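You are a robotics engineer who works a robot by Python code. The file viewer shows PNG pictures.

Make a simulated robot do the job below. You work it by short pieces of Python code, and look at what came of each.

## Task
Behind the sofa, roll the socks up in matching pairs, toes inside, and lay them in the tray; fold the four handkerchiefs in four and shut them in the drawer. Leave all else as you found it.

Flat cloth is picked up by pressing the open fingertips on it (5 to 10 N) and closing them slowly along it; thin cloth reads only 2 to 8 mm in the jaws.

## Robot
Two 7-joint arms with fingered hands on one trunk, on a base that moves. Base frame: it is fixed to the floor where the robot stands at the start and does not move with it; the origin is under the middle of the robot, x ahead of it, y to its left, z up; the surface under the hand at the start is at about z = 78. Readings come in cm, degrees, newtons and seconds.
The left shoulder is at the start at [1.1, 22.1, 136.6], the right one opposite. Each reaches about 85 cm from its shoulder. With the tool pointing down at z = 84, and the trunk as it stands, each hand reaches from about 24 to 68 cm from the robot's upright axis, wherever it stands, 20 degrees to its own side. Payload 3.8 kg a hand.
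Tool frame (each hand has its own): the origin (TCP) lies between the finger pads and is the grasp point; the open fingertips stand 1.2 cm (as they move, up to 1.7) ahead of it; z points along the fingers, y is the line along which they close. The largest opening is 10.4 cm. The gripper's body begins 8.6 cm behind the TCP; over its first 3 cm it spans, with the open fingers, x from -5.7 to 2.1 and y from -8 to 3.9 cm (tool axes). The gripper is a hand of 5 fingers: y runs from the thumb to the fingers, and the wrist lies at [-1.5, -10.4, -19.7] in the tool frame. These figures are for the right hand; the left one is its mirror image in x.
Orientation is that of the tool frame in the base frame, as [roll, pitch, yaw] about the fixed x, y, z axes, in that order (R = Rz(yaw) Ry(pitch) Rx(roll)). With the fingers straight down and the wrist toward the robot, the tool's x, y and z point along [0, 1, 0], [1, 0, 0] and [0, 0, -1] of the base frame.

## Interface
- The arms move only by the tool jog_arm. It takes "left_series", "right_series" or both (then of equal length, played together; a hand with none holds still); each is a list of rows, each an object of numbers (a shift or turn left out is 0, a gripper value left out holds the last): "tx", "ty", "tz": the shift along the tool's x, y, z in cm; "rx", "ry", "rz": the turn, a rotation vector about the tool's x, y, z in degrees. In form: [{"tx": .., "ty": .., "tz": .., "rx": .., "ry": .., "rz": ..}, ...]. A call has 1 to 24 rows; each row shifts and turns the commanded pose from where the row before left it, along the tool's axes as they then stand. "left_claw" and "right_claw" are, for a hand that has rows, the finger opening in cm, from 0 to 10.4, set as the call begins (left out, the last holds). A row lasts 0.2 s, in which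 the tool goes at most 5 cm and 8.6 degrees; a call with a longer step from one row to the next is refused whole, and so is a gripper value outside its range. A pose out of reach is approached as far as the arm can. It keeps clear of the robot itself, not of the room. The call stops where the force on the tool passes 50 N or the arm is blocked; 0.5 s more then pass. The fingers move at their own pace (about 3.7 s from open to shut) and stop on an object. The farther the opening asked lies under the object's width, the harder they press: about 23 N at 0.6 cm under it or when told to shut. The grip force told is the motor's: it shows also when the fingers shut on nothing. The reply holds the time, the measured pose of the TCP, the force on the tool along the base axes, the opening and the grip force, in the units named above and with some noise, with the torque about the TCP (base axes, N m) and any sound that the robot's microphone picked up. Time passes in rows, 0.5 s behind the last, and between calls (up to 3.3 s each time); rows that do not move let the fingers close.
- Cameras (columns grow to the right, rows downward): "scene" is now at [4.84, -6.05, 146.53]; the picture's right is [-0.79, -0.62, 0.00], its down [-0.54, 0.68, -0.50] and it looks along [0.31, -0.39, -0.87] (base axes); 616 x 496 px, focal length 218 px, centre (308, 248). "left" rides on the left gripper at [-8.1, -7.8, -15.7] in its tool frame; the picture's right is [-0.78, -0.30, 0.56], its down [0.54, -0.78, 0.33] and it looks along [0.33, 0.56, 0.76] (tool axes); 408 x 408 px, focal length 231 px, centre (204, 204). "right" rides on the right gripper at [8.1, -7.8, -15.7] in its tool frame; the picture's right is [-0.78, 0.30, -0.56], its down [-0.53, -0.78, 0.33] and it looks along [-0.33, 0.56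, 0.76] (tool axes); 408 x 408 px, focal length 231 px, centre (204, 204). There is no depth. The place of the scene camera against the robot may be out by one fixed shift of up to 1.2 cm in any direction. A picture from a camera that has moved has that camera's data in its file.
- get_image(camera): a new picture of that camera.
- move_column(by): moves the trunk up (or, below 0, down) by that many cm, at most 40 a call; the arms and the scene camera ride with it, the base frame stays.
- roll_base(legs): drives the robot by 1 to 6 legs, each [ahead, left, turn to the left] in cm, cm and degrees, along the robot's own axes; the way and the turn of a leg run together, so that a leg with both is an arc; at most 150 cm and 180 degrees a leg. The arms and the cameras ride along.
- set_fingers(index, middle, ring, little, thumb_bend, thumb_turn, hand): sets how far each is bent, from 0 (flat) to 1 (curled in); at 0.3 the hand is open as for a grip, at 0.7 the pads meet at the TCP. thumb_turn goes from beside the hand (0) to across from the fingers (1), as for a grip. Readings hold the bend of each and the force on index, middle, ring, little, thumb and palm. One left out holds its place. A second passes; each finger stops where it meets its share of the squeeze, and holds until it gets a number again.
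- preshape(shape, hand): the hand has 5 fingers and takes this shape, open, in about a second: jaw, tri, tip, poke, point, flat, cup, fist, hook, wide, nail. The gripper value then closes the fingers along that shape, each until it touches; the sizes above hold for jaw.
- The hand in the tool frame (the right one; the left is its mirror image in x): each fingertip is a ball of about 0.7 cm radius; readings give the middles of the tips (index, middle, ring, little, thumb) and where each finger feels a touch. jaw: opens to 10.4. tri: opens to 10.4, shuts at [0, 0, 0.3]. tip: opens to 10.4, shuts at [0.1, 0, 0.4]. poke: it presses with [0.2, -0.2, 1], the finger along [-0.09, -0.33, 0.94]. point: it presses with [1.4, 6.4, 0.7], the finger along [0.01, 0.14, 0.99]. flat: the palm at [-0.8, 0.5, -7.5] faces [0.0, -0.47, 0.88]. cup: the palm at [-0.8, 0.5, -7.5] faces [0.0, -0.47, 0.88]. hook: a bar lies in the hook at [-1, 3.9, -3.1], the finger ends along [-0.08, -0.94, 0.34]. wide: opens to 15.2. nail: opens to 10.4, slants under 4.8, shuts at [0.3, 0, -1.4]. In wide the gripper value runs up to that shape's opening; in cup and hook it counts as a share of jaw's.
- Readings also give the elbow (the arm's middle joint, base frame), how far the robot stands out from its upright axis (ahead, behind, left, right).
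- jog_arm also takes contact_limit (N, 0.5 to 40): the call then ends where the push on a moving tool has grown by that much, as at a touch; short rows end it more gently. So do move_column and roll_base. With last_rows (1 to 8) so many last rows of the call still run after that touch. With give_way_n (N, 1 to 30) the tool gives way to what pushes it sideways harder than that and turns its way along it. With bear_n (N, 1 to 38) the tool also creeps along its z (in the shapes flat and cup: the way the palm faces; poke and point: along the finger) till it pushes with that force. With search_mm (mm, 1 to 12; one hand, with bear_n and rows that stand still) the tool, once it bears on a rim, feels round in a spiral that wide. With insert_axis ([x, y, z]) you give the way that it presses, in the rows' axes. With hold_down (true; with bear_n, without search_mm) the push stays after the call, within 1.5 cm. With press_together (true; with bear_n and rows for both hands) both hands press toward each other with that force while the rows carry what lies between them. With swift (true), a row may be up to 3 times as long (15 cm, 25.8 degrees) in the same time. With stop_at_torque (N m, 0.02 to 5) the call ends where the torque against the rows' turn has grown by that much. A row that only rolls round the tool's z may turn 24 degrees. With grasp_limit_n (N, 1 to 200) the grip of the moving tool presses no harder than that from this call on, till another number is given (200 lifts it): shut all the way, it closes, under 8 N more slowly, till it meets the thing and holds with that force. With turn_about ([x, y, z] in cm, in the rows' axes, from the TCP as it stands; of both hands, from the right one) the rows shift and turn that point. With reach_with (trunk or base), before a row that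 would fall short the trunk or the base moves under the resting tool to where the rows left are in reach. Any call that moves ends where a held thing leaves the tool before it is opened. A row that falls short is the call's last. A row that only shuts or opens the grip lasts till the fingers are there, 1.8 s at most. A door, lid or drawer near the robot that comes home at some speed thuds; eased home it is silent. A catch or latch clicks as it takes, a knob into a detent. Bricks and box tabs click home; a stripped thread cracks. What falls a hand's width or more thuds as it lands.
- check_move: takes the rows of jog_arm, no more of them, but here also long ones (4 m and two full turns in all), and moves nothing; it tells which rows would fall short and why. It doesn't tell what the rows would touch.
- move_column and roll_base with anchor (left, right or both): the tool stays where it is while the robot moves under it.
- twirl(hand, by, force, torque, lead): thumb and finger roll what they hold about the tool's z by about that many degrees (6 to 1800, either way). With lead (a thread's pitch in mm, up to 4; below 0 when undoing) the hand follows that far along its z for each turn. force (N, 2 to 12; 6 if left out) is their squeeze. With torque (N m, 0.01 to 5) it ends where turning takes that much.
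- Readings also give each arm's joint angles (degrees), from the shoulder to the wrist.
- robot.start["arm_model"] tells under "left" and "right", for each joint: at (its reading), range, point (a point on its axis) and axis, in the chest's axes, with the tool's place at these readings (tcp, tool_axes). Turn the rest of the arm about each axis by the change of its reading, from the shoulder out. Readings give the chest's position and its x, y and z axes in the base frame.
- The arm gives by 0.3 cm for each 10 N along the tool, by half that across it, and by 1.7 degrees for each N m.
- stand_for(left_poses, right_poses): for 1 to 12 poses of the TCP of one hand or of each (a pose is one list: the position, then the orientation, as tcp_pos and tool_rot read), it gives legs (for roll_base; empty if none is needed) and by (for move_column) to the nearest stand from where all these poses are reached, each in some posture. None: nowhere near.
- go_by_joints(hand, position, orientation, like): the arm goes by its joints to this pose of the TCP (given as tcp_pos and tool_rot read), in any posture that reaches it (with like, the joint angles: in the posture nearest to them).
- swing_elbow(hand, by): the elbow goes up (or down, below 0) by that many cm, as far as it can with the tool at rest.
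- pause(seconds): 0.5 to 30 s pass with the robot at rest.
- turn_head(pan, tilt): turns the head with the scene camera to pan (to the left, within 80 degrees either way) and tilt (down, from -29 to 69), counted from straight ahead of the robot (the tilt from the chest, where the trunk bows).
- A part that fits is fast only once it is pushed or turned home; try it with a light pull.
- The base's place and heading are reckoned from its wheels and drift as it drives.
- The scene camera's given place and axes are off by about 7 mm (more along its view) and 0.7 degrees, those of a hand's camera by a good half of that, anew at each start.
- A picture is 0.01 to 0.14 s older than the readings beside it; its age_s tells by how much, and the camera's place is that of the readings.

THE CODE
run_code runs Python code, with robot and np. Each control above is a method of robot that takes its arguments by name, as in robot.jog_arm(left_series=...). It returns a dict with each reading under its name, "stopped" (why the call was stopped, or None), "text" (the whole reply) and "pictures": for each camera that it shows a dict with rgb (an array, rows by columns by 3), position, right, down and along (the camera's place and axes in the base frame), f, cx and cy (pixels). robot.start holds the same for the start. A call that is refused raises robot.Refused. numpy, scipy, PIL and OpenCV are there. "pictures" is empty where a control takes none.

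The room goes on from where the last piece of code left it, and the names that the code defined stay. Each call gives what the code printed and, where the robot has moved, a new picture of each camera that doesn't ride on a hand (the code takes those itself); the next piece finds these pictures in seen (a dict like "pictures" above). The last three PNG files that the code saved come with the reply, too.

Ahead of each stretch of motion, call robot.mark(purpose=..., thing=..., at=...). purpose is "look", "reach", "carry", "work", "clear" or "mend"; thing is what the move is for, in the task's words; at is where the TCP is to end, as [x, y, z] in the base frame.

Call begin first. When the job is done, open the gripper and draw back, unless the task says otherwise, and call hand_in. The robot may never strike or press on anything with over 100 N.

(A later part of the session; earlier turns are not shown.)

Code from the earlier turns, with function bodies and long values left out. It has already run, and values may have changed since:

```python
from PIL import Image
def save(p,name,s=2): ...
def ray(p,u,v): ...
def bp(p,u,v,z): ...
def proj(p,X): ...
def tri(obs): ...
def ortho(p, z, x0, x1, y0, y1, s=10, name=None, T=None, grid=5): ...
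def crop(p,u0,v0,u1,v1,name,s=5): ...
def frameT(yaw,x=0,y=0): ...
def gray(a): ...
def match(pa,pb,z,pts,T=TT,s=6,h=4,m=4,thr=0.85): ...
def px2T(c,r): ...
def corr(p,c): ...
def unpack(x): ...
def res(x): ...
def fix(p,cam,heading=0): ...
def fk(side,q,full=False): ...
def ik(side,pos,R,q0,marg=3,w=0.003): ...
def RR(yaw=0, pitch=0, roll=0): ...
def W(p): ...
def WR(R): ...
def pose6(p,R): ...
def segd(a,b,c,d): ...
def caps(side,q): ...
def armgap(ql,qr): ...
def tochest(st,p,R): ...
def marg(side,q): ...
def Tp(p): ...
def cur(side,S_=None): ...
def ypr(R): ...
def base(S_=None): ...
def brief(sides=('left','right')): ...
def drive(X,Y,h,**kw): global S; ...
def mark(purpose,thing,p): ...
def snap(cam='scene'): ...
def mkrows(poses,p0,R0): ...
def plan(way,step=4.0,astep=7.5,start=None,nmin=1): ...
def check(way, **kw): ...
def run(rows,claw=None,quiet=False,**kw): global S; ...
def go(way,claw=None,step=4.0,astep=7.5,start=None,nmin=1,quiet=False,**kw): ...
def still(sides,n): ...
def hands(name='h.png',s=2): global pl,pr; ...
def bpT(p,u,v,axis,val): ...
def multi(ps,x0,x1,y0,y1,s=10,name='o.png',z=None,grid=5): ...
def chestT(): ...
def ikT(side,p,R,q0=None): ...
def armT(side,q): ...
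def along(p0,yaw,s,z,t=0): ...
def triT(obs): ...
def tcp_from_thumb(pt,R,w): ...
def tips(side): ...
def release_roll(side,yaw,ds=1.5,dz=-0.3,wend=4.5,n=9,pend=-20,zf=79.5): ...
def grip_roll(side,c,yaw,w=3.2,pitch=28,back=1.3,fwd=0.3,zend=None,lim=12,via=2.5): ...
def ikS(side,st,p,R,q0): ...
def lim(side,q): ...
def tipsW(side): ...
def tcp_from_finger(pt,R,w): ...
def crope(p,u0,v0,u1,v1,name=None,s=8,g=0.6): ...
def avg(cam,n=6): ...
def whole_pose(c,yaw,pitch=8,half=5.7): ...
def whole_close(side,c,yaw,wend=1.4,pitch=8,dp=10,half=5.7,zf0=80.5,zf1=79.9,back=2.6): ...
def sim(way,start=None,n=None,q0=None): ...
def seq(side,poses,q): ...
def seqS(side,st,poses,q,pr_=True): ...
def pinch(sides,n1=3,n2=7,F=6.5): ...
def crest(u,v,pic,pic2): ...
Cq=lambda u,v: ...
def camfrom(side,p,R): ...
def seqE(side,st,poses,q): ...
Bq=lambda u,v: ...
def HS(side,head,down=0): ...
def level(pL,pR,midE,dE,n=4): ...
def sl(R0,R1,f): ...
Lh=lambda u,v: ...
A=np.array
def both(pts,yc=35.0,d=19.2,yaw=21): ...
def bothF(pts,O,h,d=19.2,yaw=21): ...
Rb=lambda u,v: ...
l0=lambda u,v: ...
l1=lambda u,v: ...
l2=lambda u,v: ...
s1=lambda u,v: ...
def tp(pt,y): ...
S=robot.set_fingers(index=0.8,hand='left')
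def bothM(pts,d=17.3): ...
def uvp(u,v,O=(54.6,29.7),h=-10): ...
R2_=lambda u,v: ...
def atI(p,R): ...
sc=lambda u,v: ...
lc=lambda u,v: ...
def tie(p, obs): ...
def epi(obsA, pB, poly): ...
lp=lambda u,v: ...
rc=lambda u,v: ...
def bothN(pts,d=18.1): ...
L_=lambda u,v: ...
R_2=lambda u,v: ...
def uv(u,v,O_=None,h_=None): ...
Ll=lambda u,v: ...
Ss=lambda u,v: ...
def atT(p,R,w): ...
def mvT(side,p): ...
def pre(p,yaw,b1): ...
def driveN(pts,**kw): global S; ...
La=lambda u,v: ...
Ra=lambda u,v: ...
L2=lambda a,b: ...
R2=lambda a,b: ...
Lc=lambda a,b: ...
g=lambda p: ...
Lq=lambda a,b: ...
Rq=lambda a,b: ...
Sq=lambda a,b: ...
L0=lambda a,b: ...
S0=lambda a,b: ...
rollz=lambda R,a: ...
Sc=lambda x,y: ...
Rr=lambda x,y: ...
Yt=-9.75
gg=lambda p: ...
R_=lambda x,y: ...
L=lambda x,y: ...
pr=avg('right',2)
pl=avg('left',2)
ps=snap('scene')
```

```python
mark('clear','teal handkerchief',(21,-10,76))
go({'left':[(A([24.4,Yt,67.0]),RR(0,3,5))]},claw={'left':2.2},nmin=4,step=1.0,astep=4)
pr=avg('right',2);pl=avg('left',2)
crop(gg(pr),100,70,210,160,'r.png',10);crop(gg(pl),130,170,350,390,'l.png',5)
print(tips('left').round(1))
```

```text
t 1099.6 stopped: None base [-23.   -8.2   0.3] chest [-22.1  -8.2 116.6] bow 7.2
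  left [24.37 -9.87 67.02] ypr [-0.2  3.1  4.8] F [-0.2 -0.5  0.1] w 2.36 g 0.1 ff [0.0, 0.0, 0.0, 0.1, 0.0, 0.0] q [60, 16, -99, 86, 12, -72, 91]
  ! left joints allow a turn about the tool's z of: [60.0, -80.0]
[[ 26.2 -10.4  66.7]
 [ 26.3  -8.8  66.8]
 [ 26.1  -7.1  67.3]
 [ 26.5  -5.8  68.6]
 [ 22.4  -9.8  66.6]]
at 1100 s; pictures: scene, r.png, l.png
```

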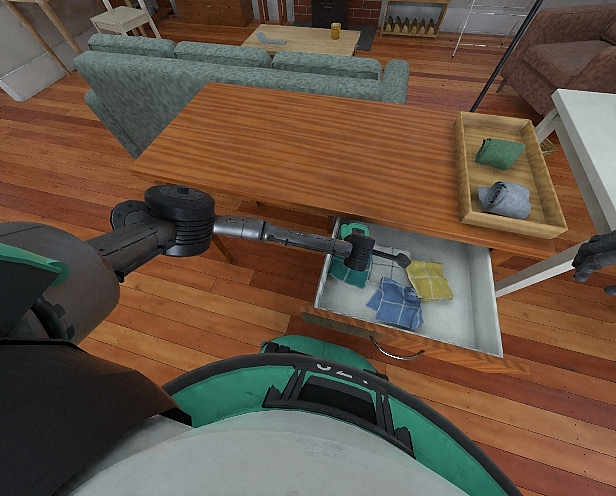

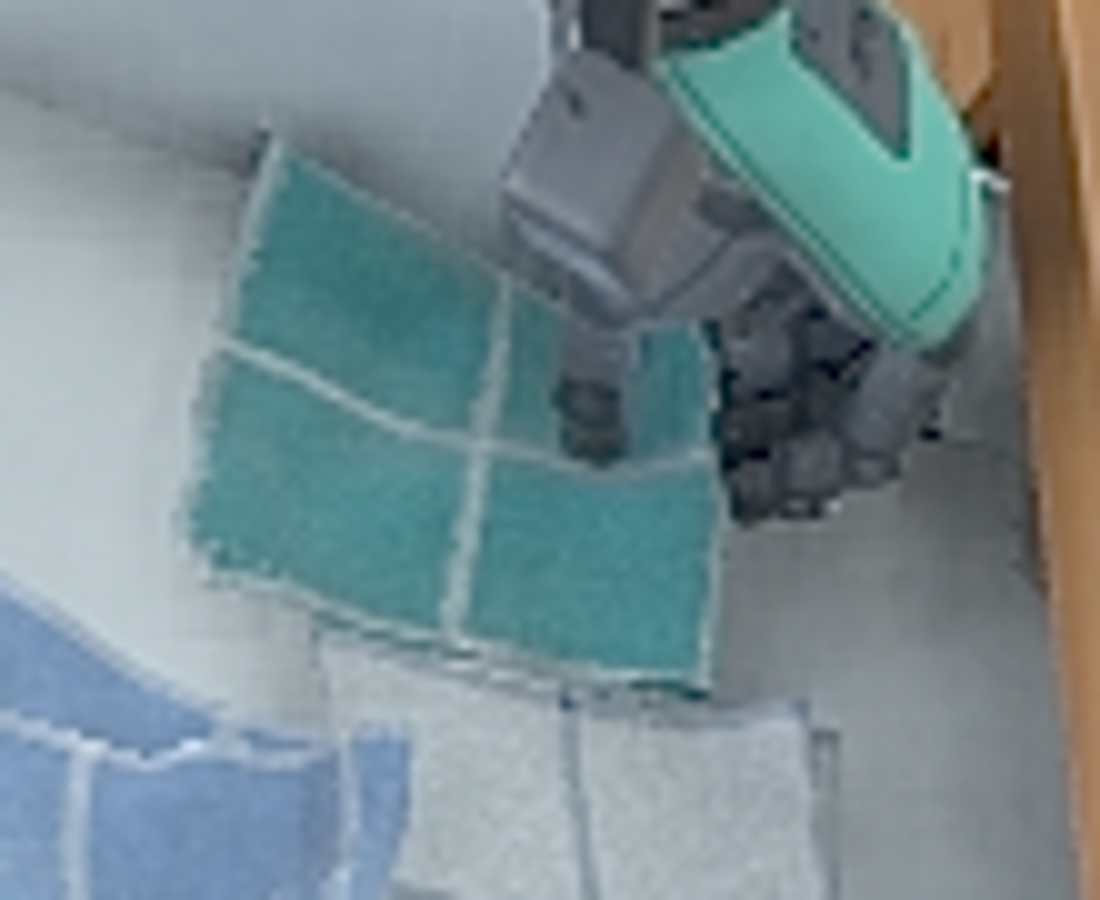

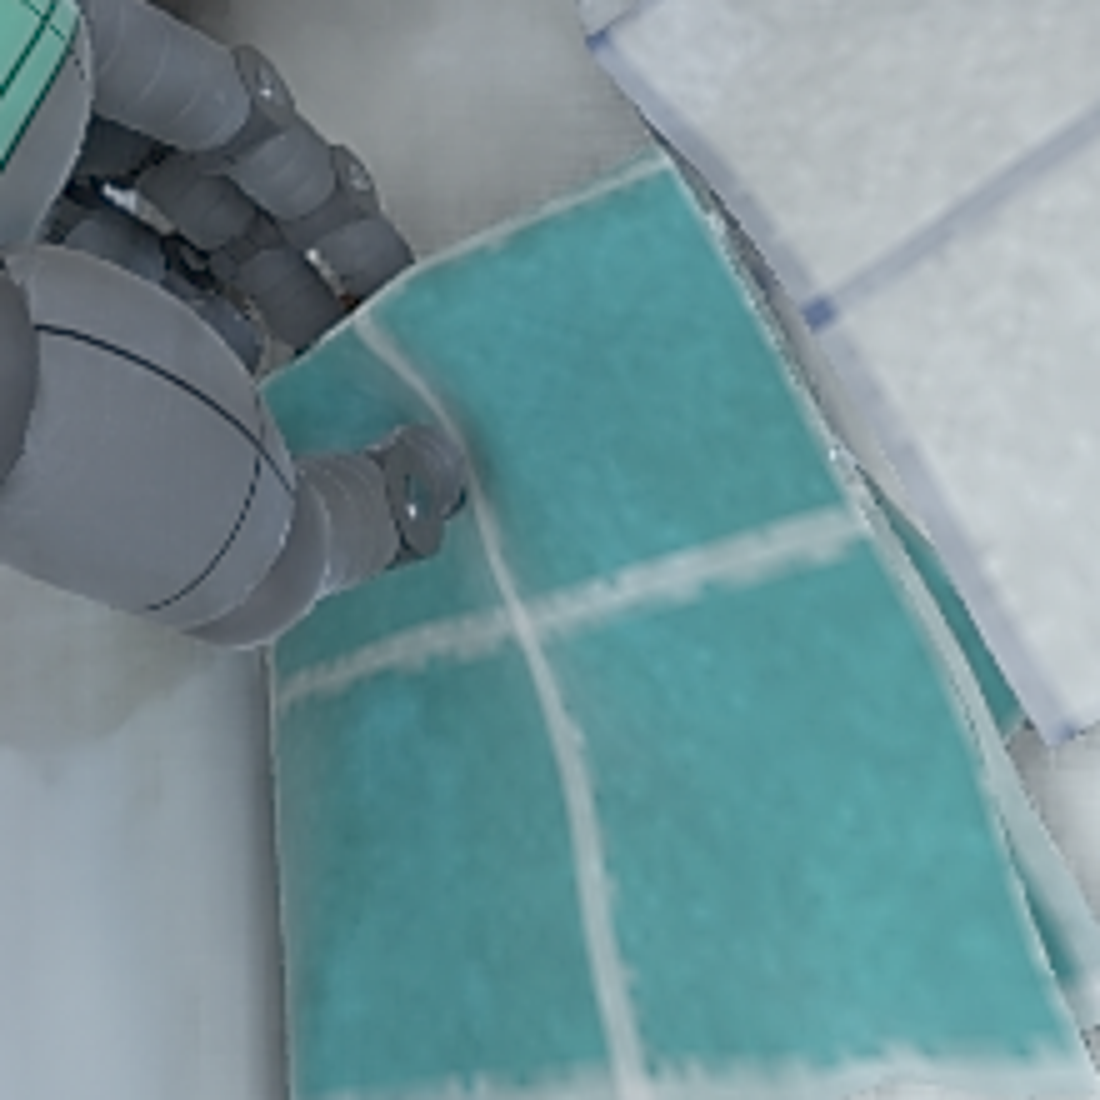

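```python
go({'left':[(A([25.3,Yt,67.4]),RR(0,12,5))]},claw={'left':3.4},nmin=3,step=1.0,astep=4,quiet=True)
go({'left':[(A([25.0,Yt,68.8]),RR(0,13,5)),(A([22.8,Yt-0.2,71]),RR(0,10,5)),(A([20,Yt-1.2,75.5]),RR(-12,4,3)),(A([17,-13,79]),RR(-35,0,0))]},step=1.8,astep=6)
pr=avg('right',3);pl=avg('left',3);ps=avg('scene',3)
im=Image.fromarray(np.hstack([gg(pl)['rgb'],gg(pr)['rgb']]).astype('uint8'));im.resize((im.width*2,im.height*2),Image.LANCZOS).save('h.png')
multi([ps,pl,pr],0,32,-34,0,s=16,name='o.png',z=64.8)
```

```text
t 1102.9 stopped: None base [-23.   -8.2   0.3] chest [-22.1  -8.2 116.6] bow 7.2
  left [ 16.98 -13.04  78.95] ypr [-35.1   0.3   0.2] F [-0.2 -0.2  0. ] w 3.37 g 0.1 ff [0.0, 0.0, 0.0, 0.0, 0.0, 0.0] q [74, 31, -99, 116, 28, -62, 65]
  ! left joints allow a turn about the tool's z of: [40.0, -120.0]
at 1103 s; pictures: scene, h.png, o.png
```

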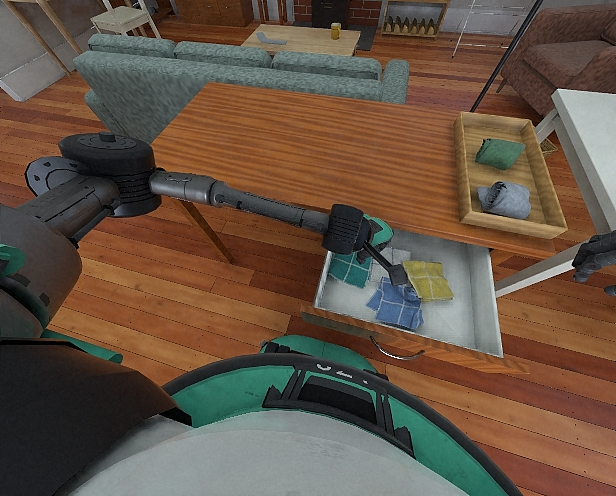

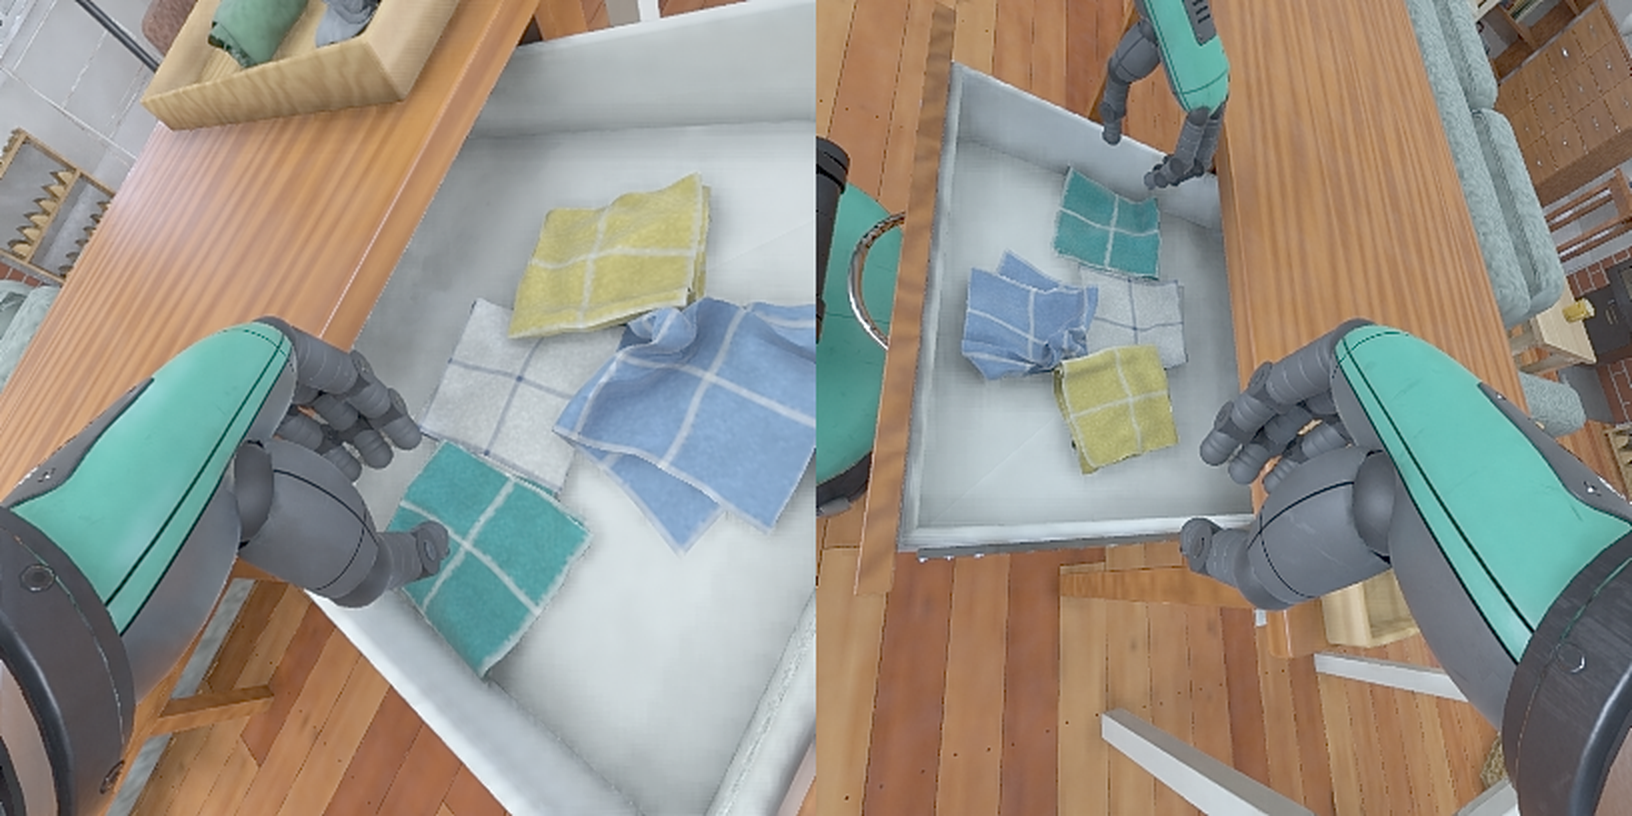

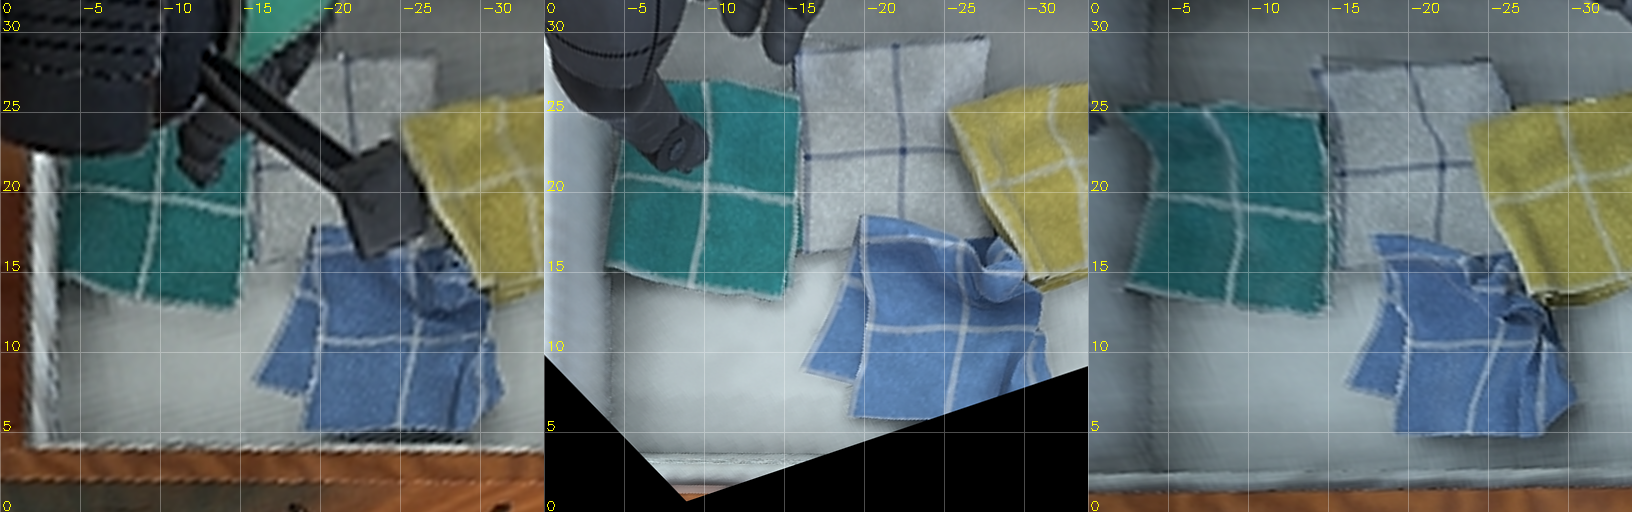

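```python
pl=avg('left',8);pr=avg('right',8)
def enh(p,u0,v0,u1,v1,name,s):
    a=np.clip(p['rgb'][v0:v1,u0:u1],0,255).astype(float);lo,hi=np.percentile(a,0.5),np.percentile(a,99.5)
    a=np.clip((a-lo)/(hi-lo),0,1)**0.85*255
    im=Image.fromarray(a.astype('uint8'));im.resize((im.width*s,im.height*s),Image.LANCZOS).save(name)
enh(pl,268,135,408,285,'l.png',8);enh(pr,65,118,150,200,'r.png',13)
```

```text
at 1103 s; pictures: l.png, r.png
```

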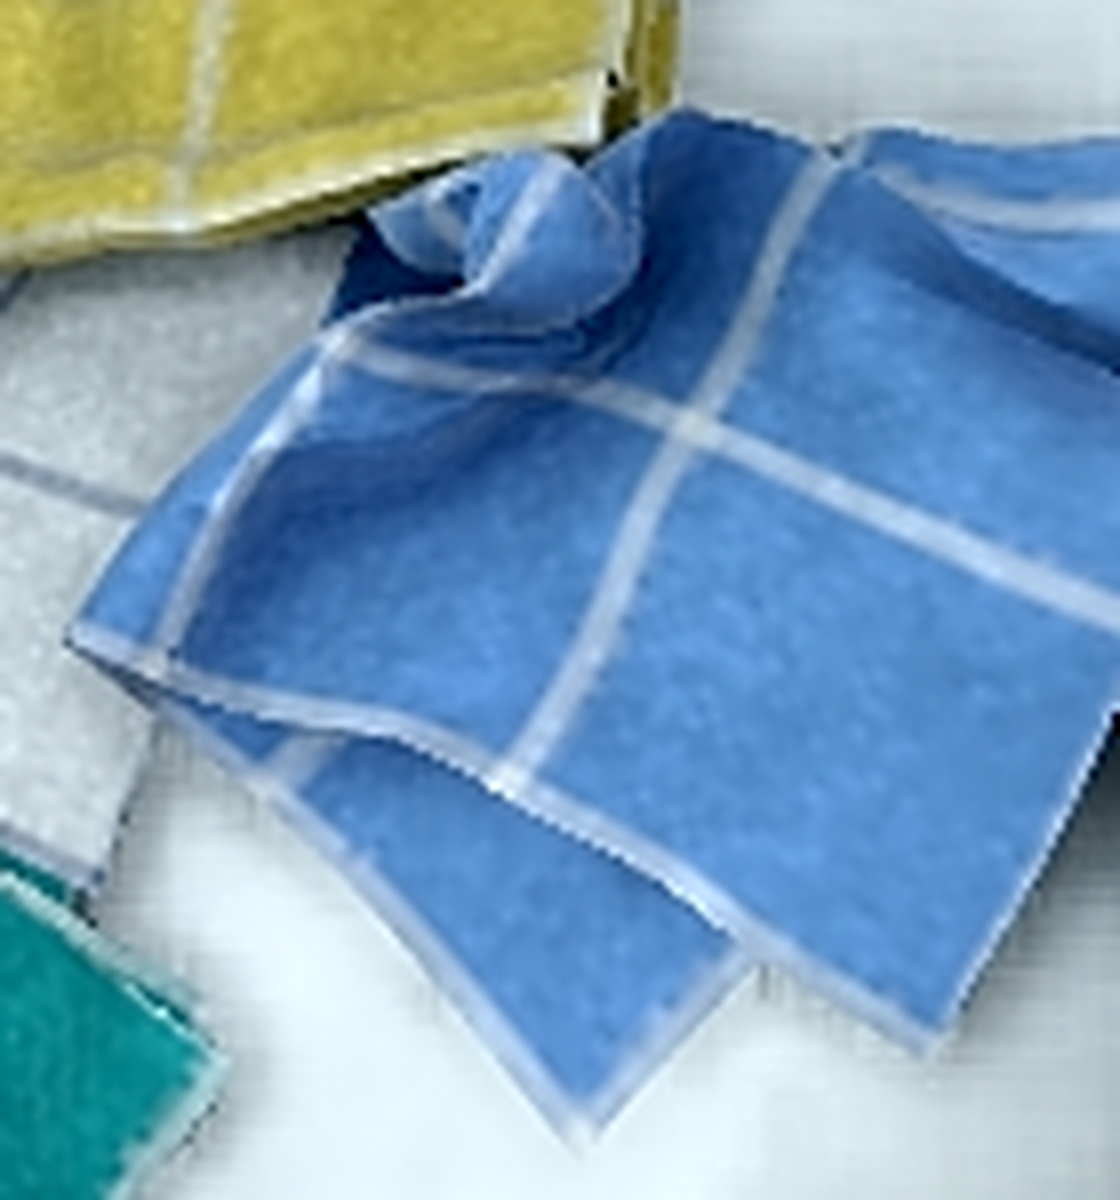

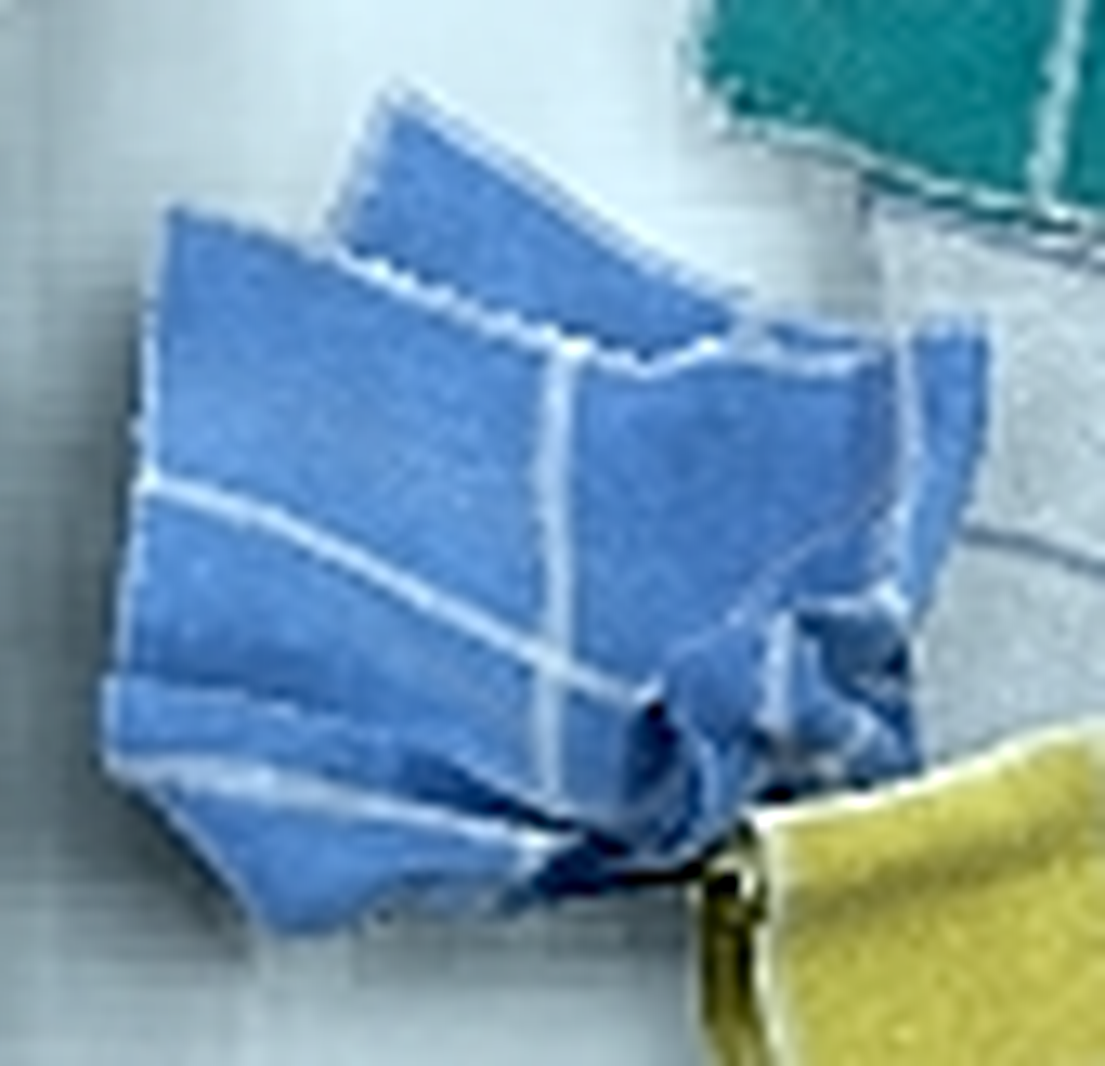

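```python
L=lambda x,y:(pl,268+x/8,135+y/8);R_=lambda x,y:(pr,65+x/13,118+y/13)
for k,v in {'T':[L(930,1052),R_(175,203)],'S':[L(582,1145),R_(395,88)],'Tl6':[L(508,783),R_(565,345)],'X':[L(692,428),R_(552,665)],'foldL':[L(68,640),R_(985,320)],'cl':[L(160,668),R_(900,350)],'Sx':[L(750,955),R_(335,250)]}.items(): print(k,triT(v),[bpT(*x,2,65.2).round(1)[:2] for x in v])
RB=RR(-90,0,0)
way={'left':[(A([11.5,-19,75]),RR(-68,0)),(A([7.9,-22.6,69]),RB)]}
Q=sim(way,n=2)
Q2=sim({'left':[(A([7.9,-22.6,66]),RB),(A([8.5,-20,78]),RB),(A([12,-15,92]),RR(-80,0)),(A([22,-10,106]),RR(-65,2)),(A([29,-6,112]),RR(-56,4))]},start={'left':way['left'][-1]},q0=Q,n=2)
```

```text
T (array([  5.52, -19.04,  64.68]), np.float64(5.8)) [array([  6., -19.]), array([  5. , -19.4])]
S (array([  8.37, -16.04,  64.79]), np.float64(5.0)) [array([  8.8, -16. ]), array([  7.8, -16.4])]
Tl6 (array([ 10.98, -20.19,  65.23]), np.float64(4.8)) [array([ 11.5, -20.2]), array([ 10.5, -20.2])]
X (array([ 10.91, -25.89,  65.46]), np.float64(4.4)) [array([ 11.4, -26. ]), array([ 10.5, -25.8])]
foldL (array([ 16.82, -19.38,  67.61]), np.float64(3.6)) [array([ 18.3, -19.7]), array([ 17.2, -17.9])]
cl (array([ 15.75, -19.66,  66.59]), np.float64(3.6)) [array([ 16.7, -19.9]), array([ 15.7, -18.9])]
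Sx (array([  7.65, -19.28,  64.86]), np.float64(4.9)) [array([  8.1, -19.3]), array([  7.2, -19.5])]
 0 l [ 16. -14.  79.] e0.0 29j4 [  75   30 -100  115   30  -58   60] gap 25.5
 2 l [ 14. -17.  77.] e0.0 32j4 [  76   26 -104  112   35  -49   49] gap 25.2
 4 l [ 11. -19.  75.] e0.0 37j4 [  77   21 -109  107   41  -40   37] gap 23.9
 6 l [  9. -22.  71.] e0.0 32j3 [  79   14 -115   99   51  -29   22] gap 23.7
 7 l [  8. -23.  69.] e0.0 27j3 [  80    9 -120   94   60  -24   12] gap 23.8
 0 l [  8. -23.  66.] e0.0 25j3 [  77    7 -122   89   59  -21   10] gap 25.3
 2 l [  8. -21.  73.] e0.0 28j3 [  85   13 -119  101   62  -26   12] gap 23.0
 4 l [  9. -19.  81.] e0.0 31j4 [  95   20 -115  113   68  -31   14] gap 20.9
 6 l [ 10. -17.  88.] e0.0 24j4 [ 103   28 -111  120   76  -36   14] gap 21.3
 8 l [ 13. -14.  94.] e0.0 21j4 [ 109   34 -106  123   86  -41   12] gap 22.9
10 l [ 17. -12. 100.] e0.0 25j4 [ 113   38 -101  119   95  -46   10] gap 25.2
12 l [ 21. -10. 105.] e0.0 32j4 [117  40 -97 112 102 -51   7] gap 29.4
14 l [ 26.  -8. 110.] e0.0 41j4 [119  41 -94 103 106 -56   4] gap 32.2
15 l [ 29.  -6. 112.] e0.0 46j4 [120  40 -94  98 107 -57   3] gap 32.2
at 1103 s; pictures: none, as the robot has not moved
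```

```python
RB=RR(-58,0,0)
mark('mend','blue handkerchief',(9.9,-17.5,65.5))
way={'left':[(A([12,-16,74]),RR(-50,0)),(A([9.9,-17.5,67.6]),RB)]}
go(way,claw={'left':2.2},step=2.5,astep=6)
pl=avg('left',3);pr=avg('right',3)
enh(pl,150,150,330,330,'l.png',6);multi([pl,pr],2,20,-28,-10,s=35,name='o.png',z=64.7,grid=2)
print(tips('left').round(2))
```

```text
t 1104.6 stopped: None base [-23.   -8.2   0.3] chest [-22.1  -8.2 116.6] bow 7.2
  left [  9.82 -17.52  67.62] ypr [-57.8  -0.1   0.1] F [-0.6 -0.2  0.4] w 2.25 g 0.0 ff [0.0, 0.1, 0.0, 0.0, 0.0, 0.0] q [66, 22, -110, 103, 20, -43, 55]
  ! left joints allow a turn about the tool's z of: [40.0, -120.0]
[[ 10.28 -19.29  67.18]
 [ 11.68 -18.45  67.22]
 [ 13.13 -17.54  67.65]
 [ 14.54 -17.01  68.79]
 [  8.9  -15.91  67.39]]
at 1105 s; pictures: scene, l.png, o.png
```

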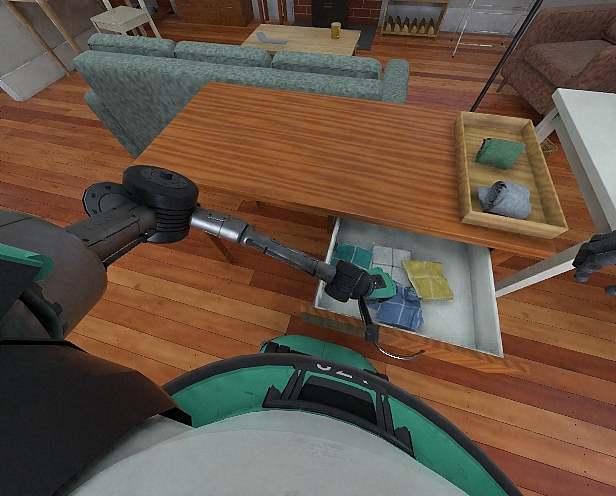

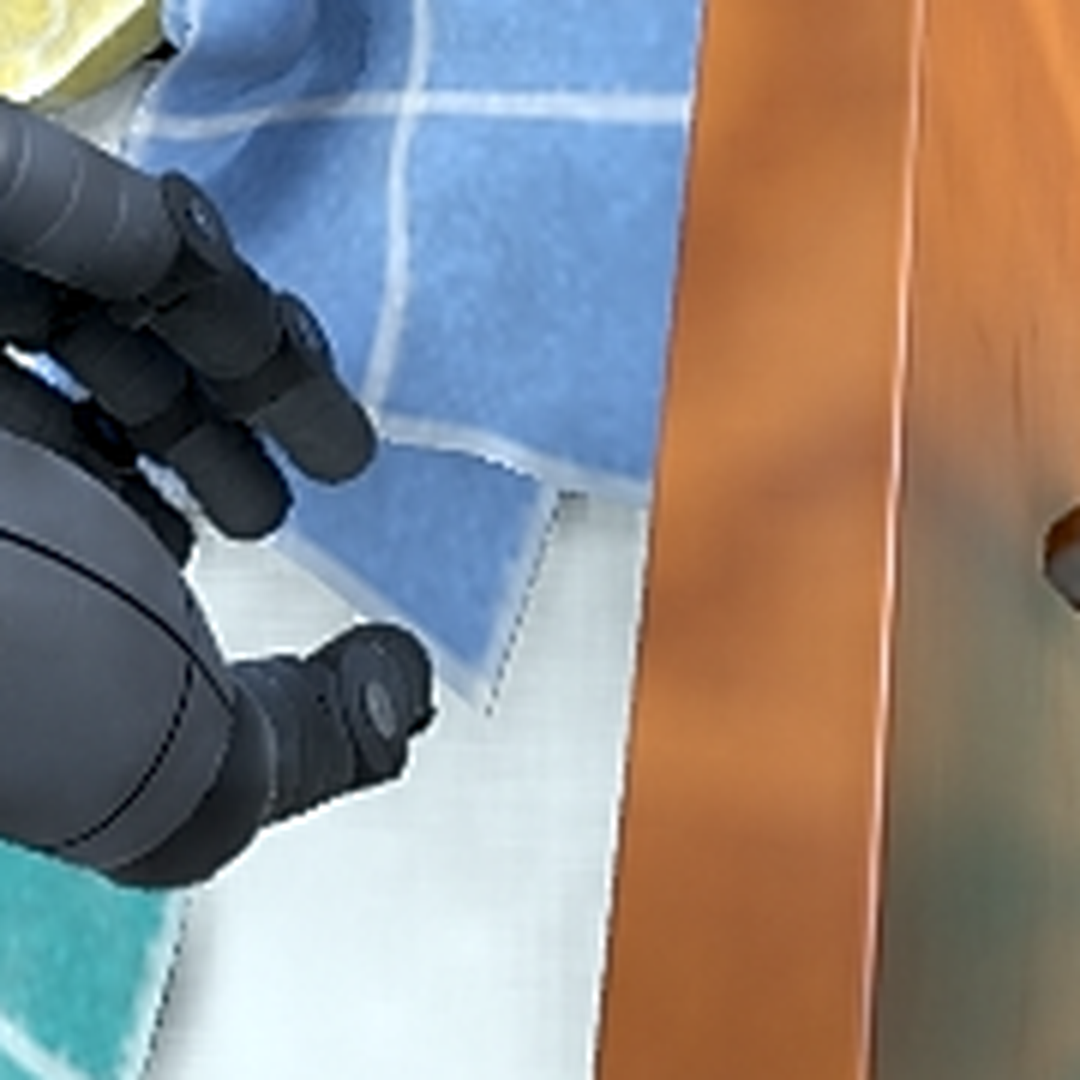

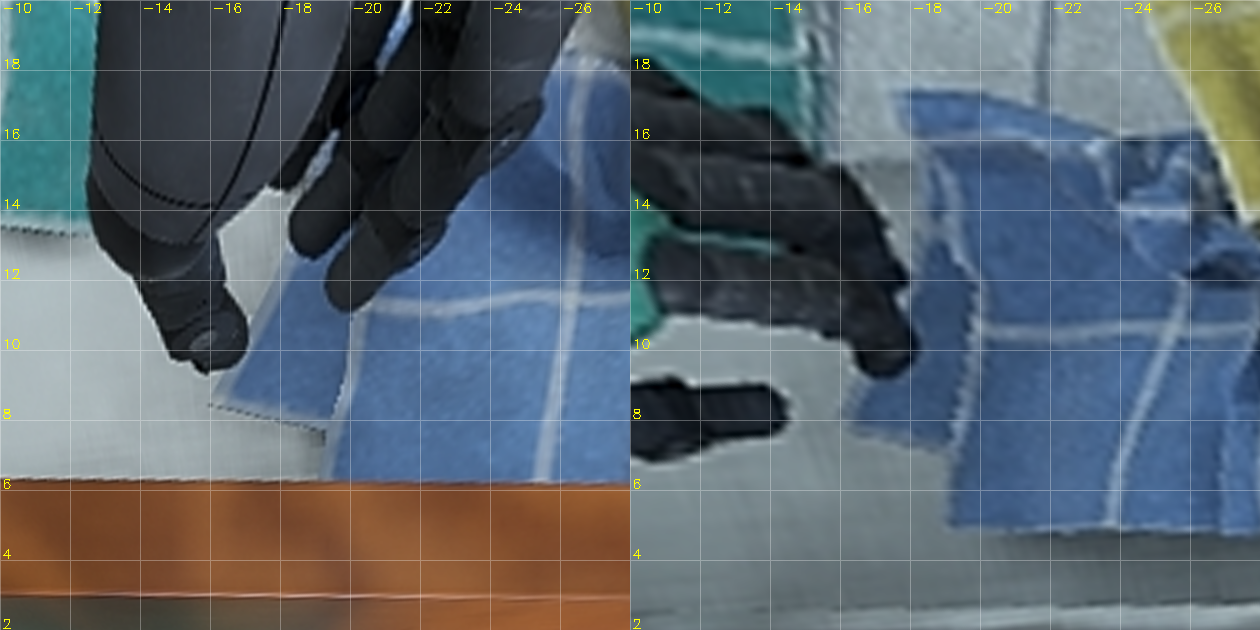

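```python
go({'left':[(A([9.6,-17.5,65.9]),RB)]},step=1.2,quiet=True,grasp_limit_n=16)
pinch(['left'],F=7,n1=3,n2=6)
print(S['left_fingertips'])
go({'left':[(A([9.4,-17.1,67.8]),RB)]},step=0.8,grasp_limit_n=14)
print(S['left_fingertips'])
pl=avg('left',2);pr=avg('right',2)
enh(pl,150,150,330,330,'l.png',6);enh(pr,65,100,150,185,'r.png',12)
```

```text
contact z [np.float64(65.42)]
t 1109.4 stopped: None base [-23.   -8.2   0.3] chest [-22.1  -8.2 116.6] bow 7.2
  left [  9.58 -17.58  65.42] ypr [-58.3  -0.   -0.4] F [-0.8  0.4  6.9] w 0.0 g 15.7 ff [0.1, 0.0, 0.0, 0.0, 0.0, 0.1] q [63, 21, -111, 100, 18, -40, 54]
  ! left joints allow a turn about the tool's z of: [40.0, -110.0]
[[-0.23, 0.35, 0.4], [1.1, -0.29, 0.33], [2.82, -0.02, 0.02], [4.24, 0.22, -1.23], [0.14, -0.26, 0.41]]
t 1110.7 stopped: None base [-23.   -8.2   0.3] chest [-22.1  -8.2 116.6] bow 7.2
  left [  9.41 -16.96  67.52] ypr [-57.7  -0.    0.1] F [-0.2 -0.2  0.1] w 0.0 g 2.6 ff [0.0, 0.0, 0.0, 0.0, 0.0, 0.0] q [65, 23, -110, 105, 19, -43, 54]
  ! left joints allow a turn about the tool's z of: [40.0, -110.0]
[[-0.66, 0.42, 0.35], [1.12, 0.07, 0.28], [2.81, 0.37, 0.03], [4.26, 0.58, -1.25], [0.09, -0.26, 0.23]]
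at 1111 s; pictures: scene, l.png, r.png
```

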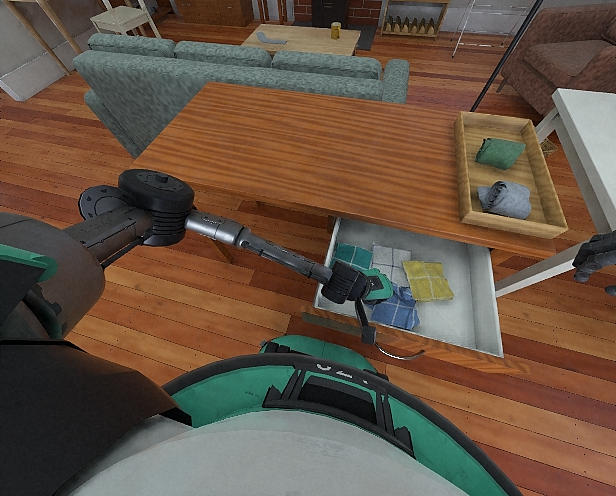

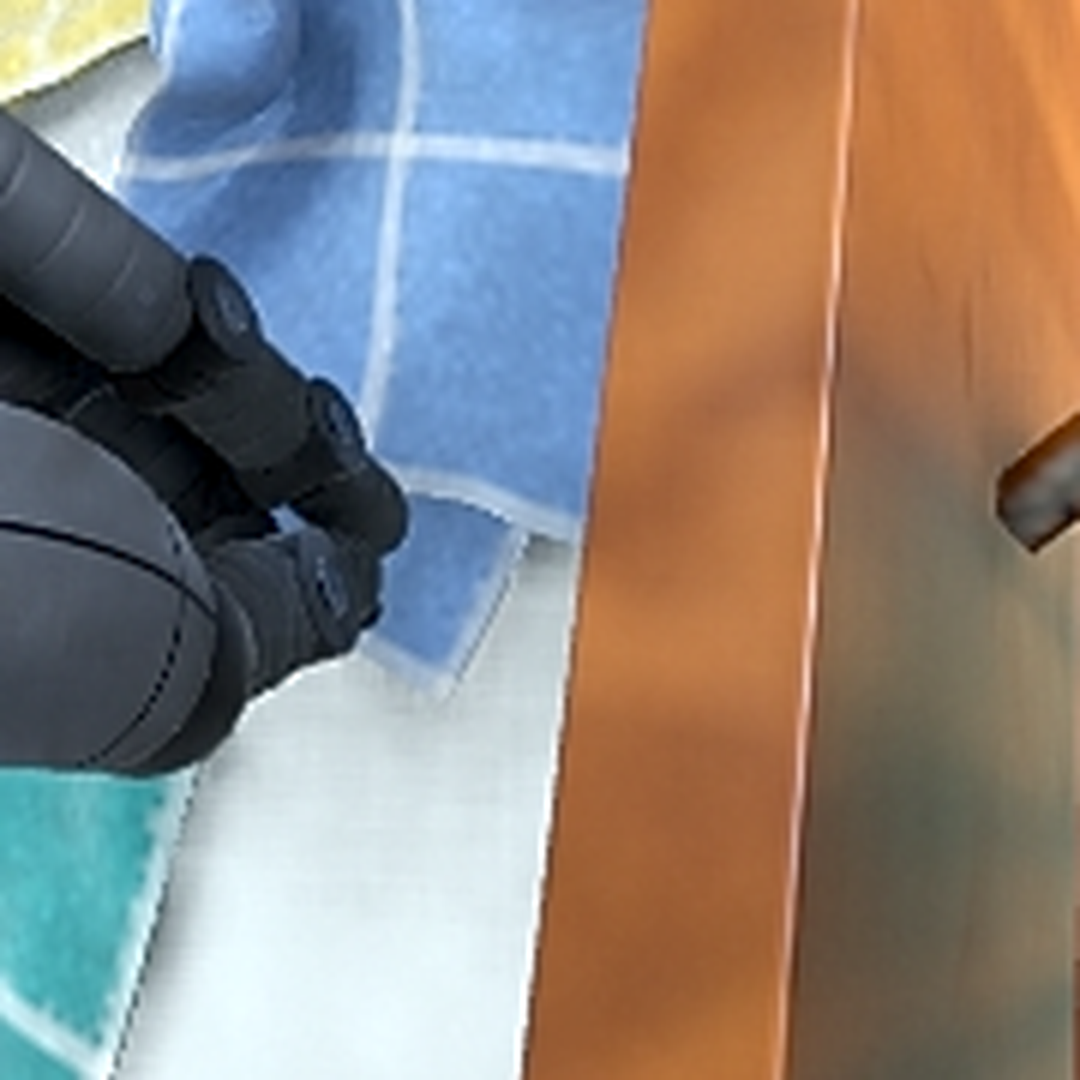

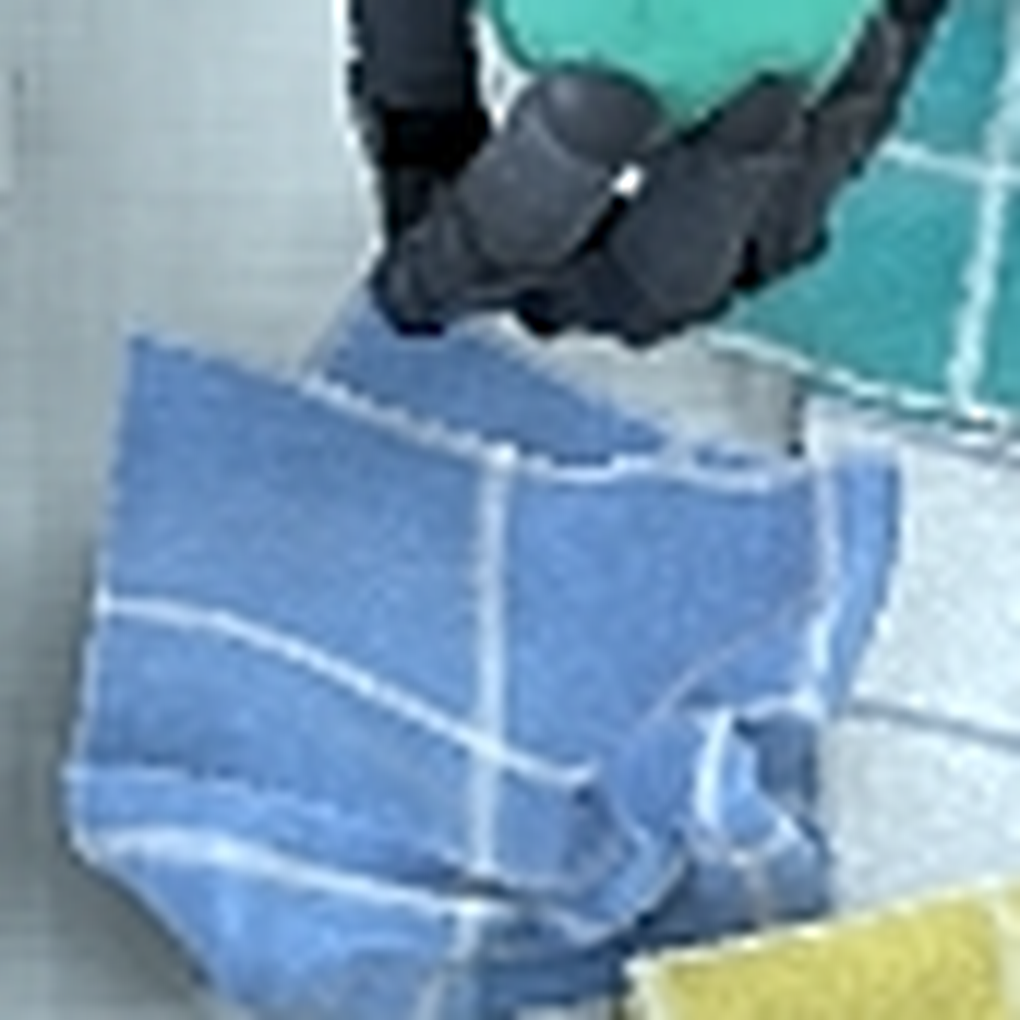

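```python
ps=avg('scene',3)
multi([pl,pr,ps],2,20,-30,-12,s=30,name='o.png',z=64.7,grid=2)
print(bpT(pl,150+440/6,150+705/6,2,64.5).round(2),bpT(pr,65+135/12,100+325/12,2,64.7).round(2))
```

```text
[  8.86 -15.42  64.5 ] [  4.55 -17.68  64.7 ]
at 1111 s; pictures: o.png
```

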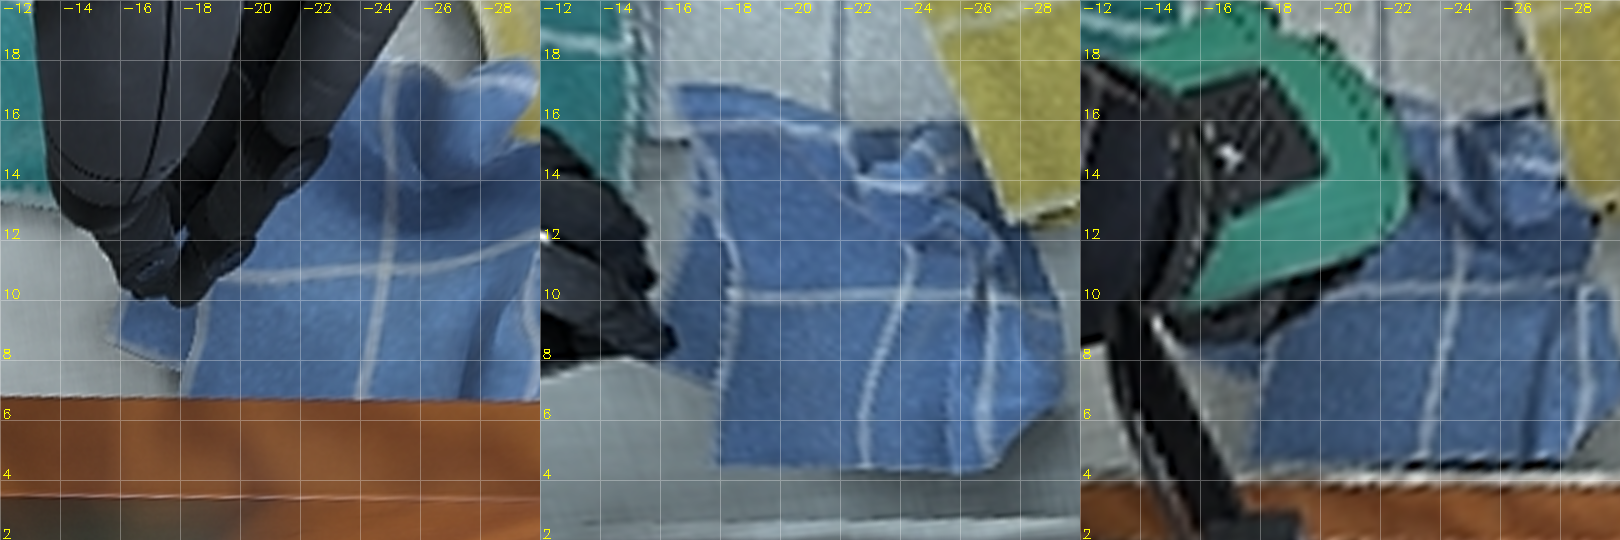

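```python
RB=RR(-72,0,0)
mark('mend','blue handkerchief',(6.9,-21,65.7))
go({'left':[(A([7.4,-20,68.2]),RR(-68,0)),(A([6.9,-21.0,66.5]),RB)]},claw={'left':4.0},step=1.2,nmin=6,quiet=True,grasp_limit_n=17)
pinch(['left'],F=7,n1=3,n2=8)
print(S['left_fingertips'])
go({'left':[(A([7.0,-20.9,68.2]),RB)]},step=0.8,grasp_limit_n=14)
print(S['left_fingertips'])
pl=avg('left',2);pr=avg('right',2)
enh(pl,150,150,330,330,'l.png',6);enh(pr,60,105,150,195,'r.png',12)
```

```text
contact z [np.float64(65.68)]
t 1117.4 stopped: None base [-23.   -8.2   0.3] chest [-22.1  -8.2 116.5] bow 7.2
  left [  6.83 -21.06  65.53] ypr [-72.1  -0.   -0.1] F [-1.2 -0.1  6.6] w 0.0 g 16.4 ff [0.0, 0.0, 0.0, 0.0, 0.0, 0.0] q [68, 14, -115, 97, 27, -34, 44]
  ! left joints allow a turn about the tool's z of: [30.0, -110.0]
[[-0.42, 0.02, 0.31], [1.12, 0.08, 0.5], [2.83, -0.06, 0.15], [4.32, 0.22, -1.2], [0.44, -0.67, 0.29]]
t 1118.6 stopped: None base [-23.   -8.2   0.3] chest [-22.1  -8.2 116.5] bow 7.3
  left [  6.99 -20.86  67.92] ypr [-72.   -0.1  -0.1] F [-0.4 -0.3 -0.1] w 0.0 g 14.2 ff [0.0, 0.1, 0.1, 0.1, 0.0, 0.1] q [70, 16, -114, 101, 29, -36, 43]
  ! left joints allow a turn about the tool's z of: [30.0, -110.0]
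[[-0.3, -0.41, 0.11], [1.11, 0.36, 0.45], [2.83, -0.06, 0.15], [4.32, 0.22, -1.2], [0.59, -0.51, 0.24]]
at 1119 s; pictures: scene, l.png, r.png
```

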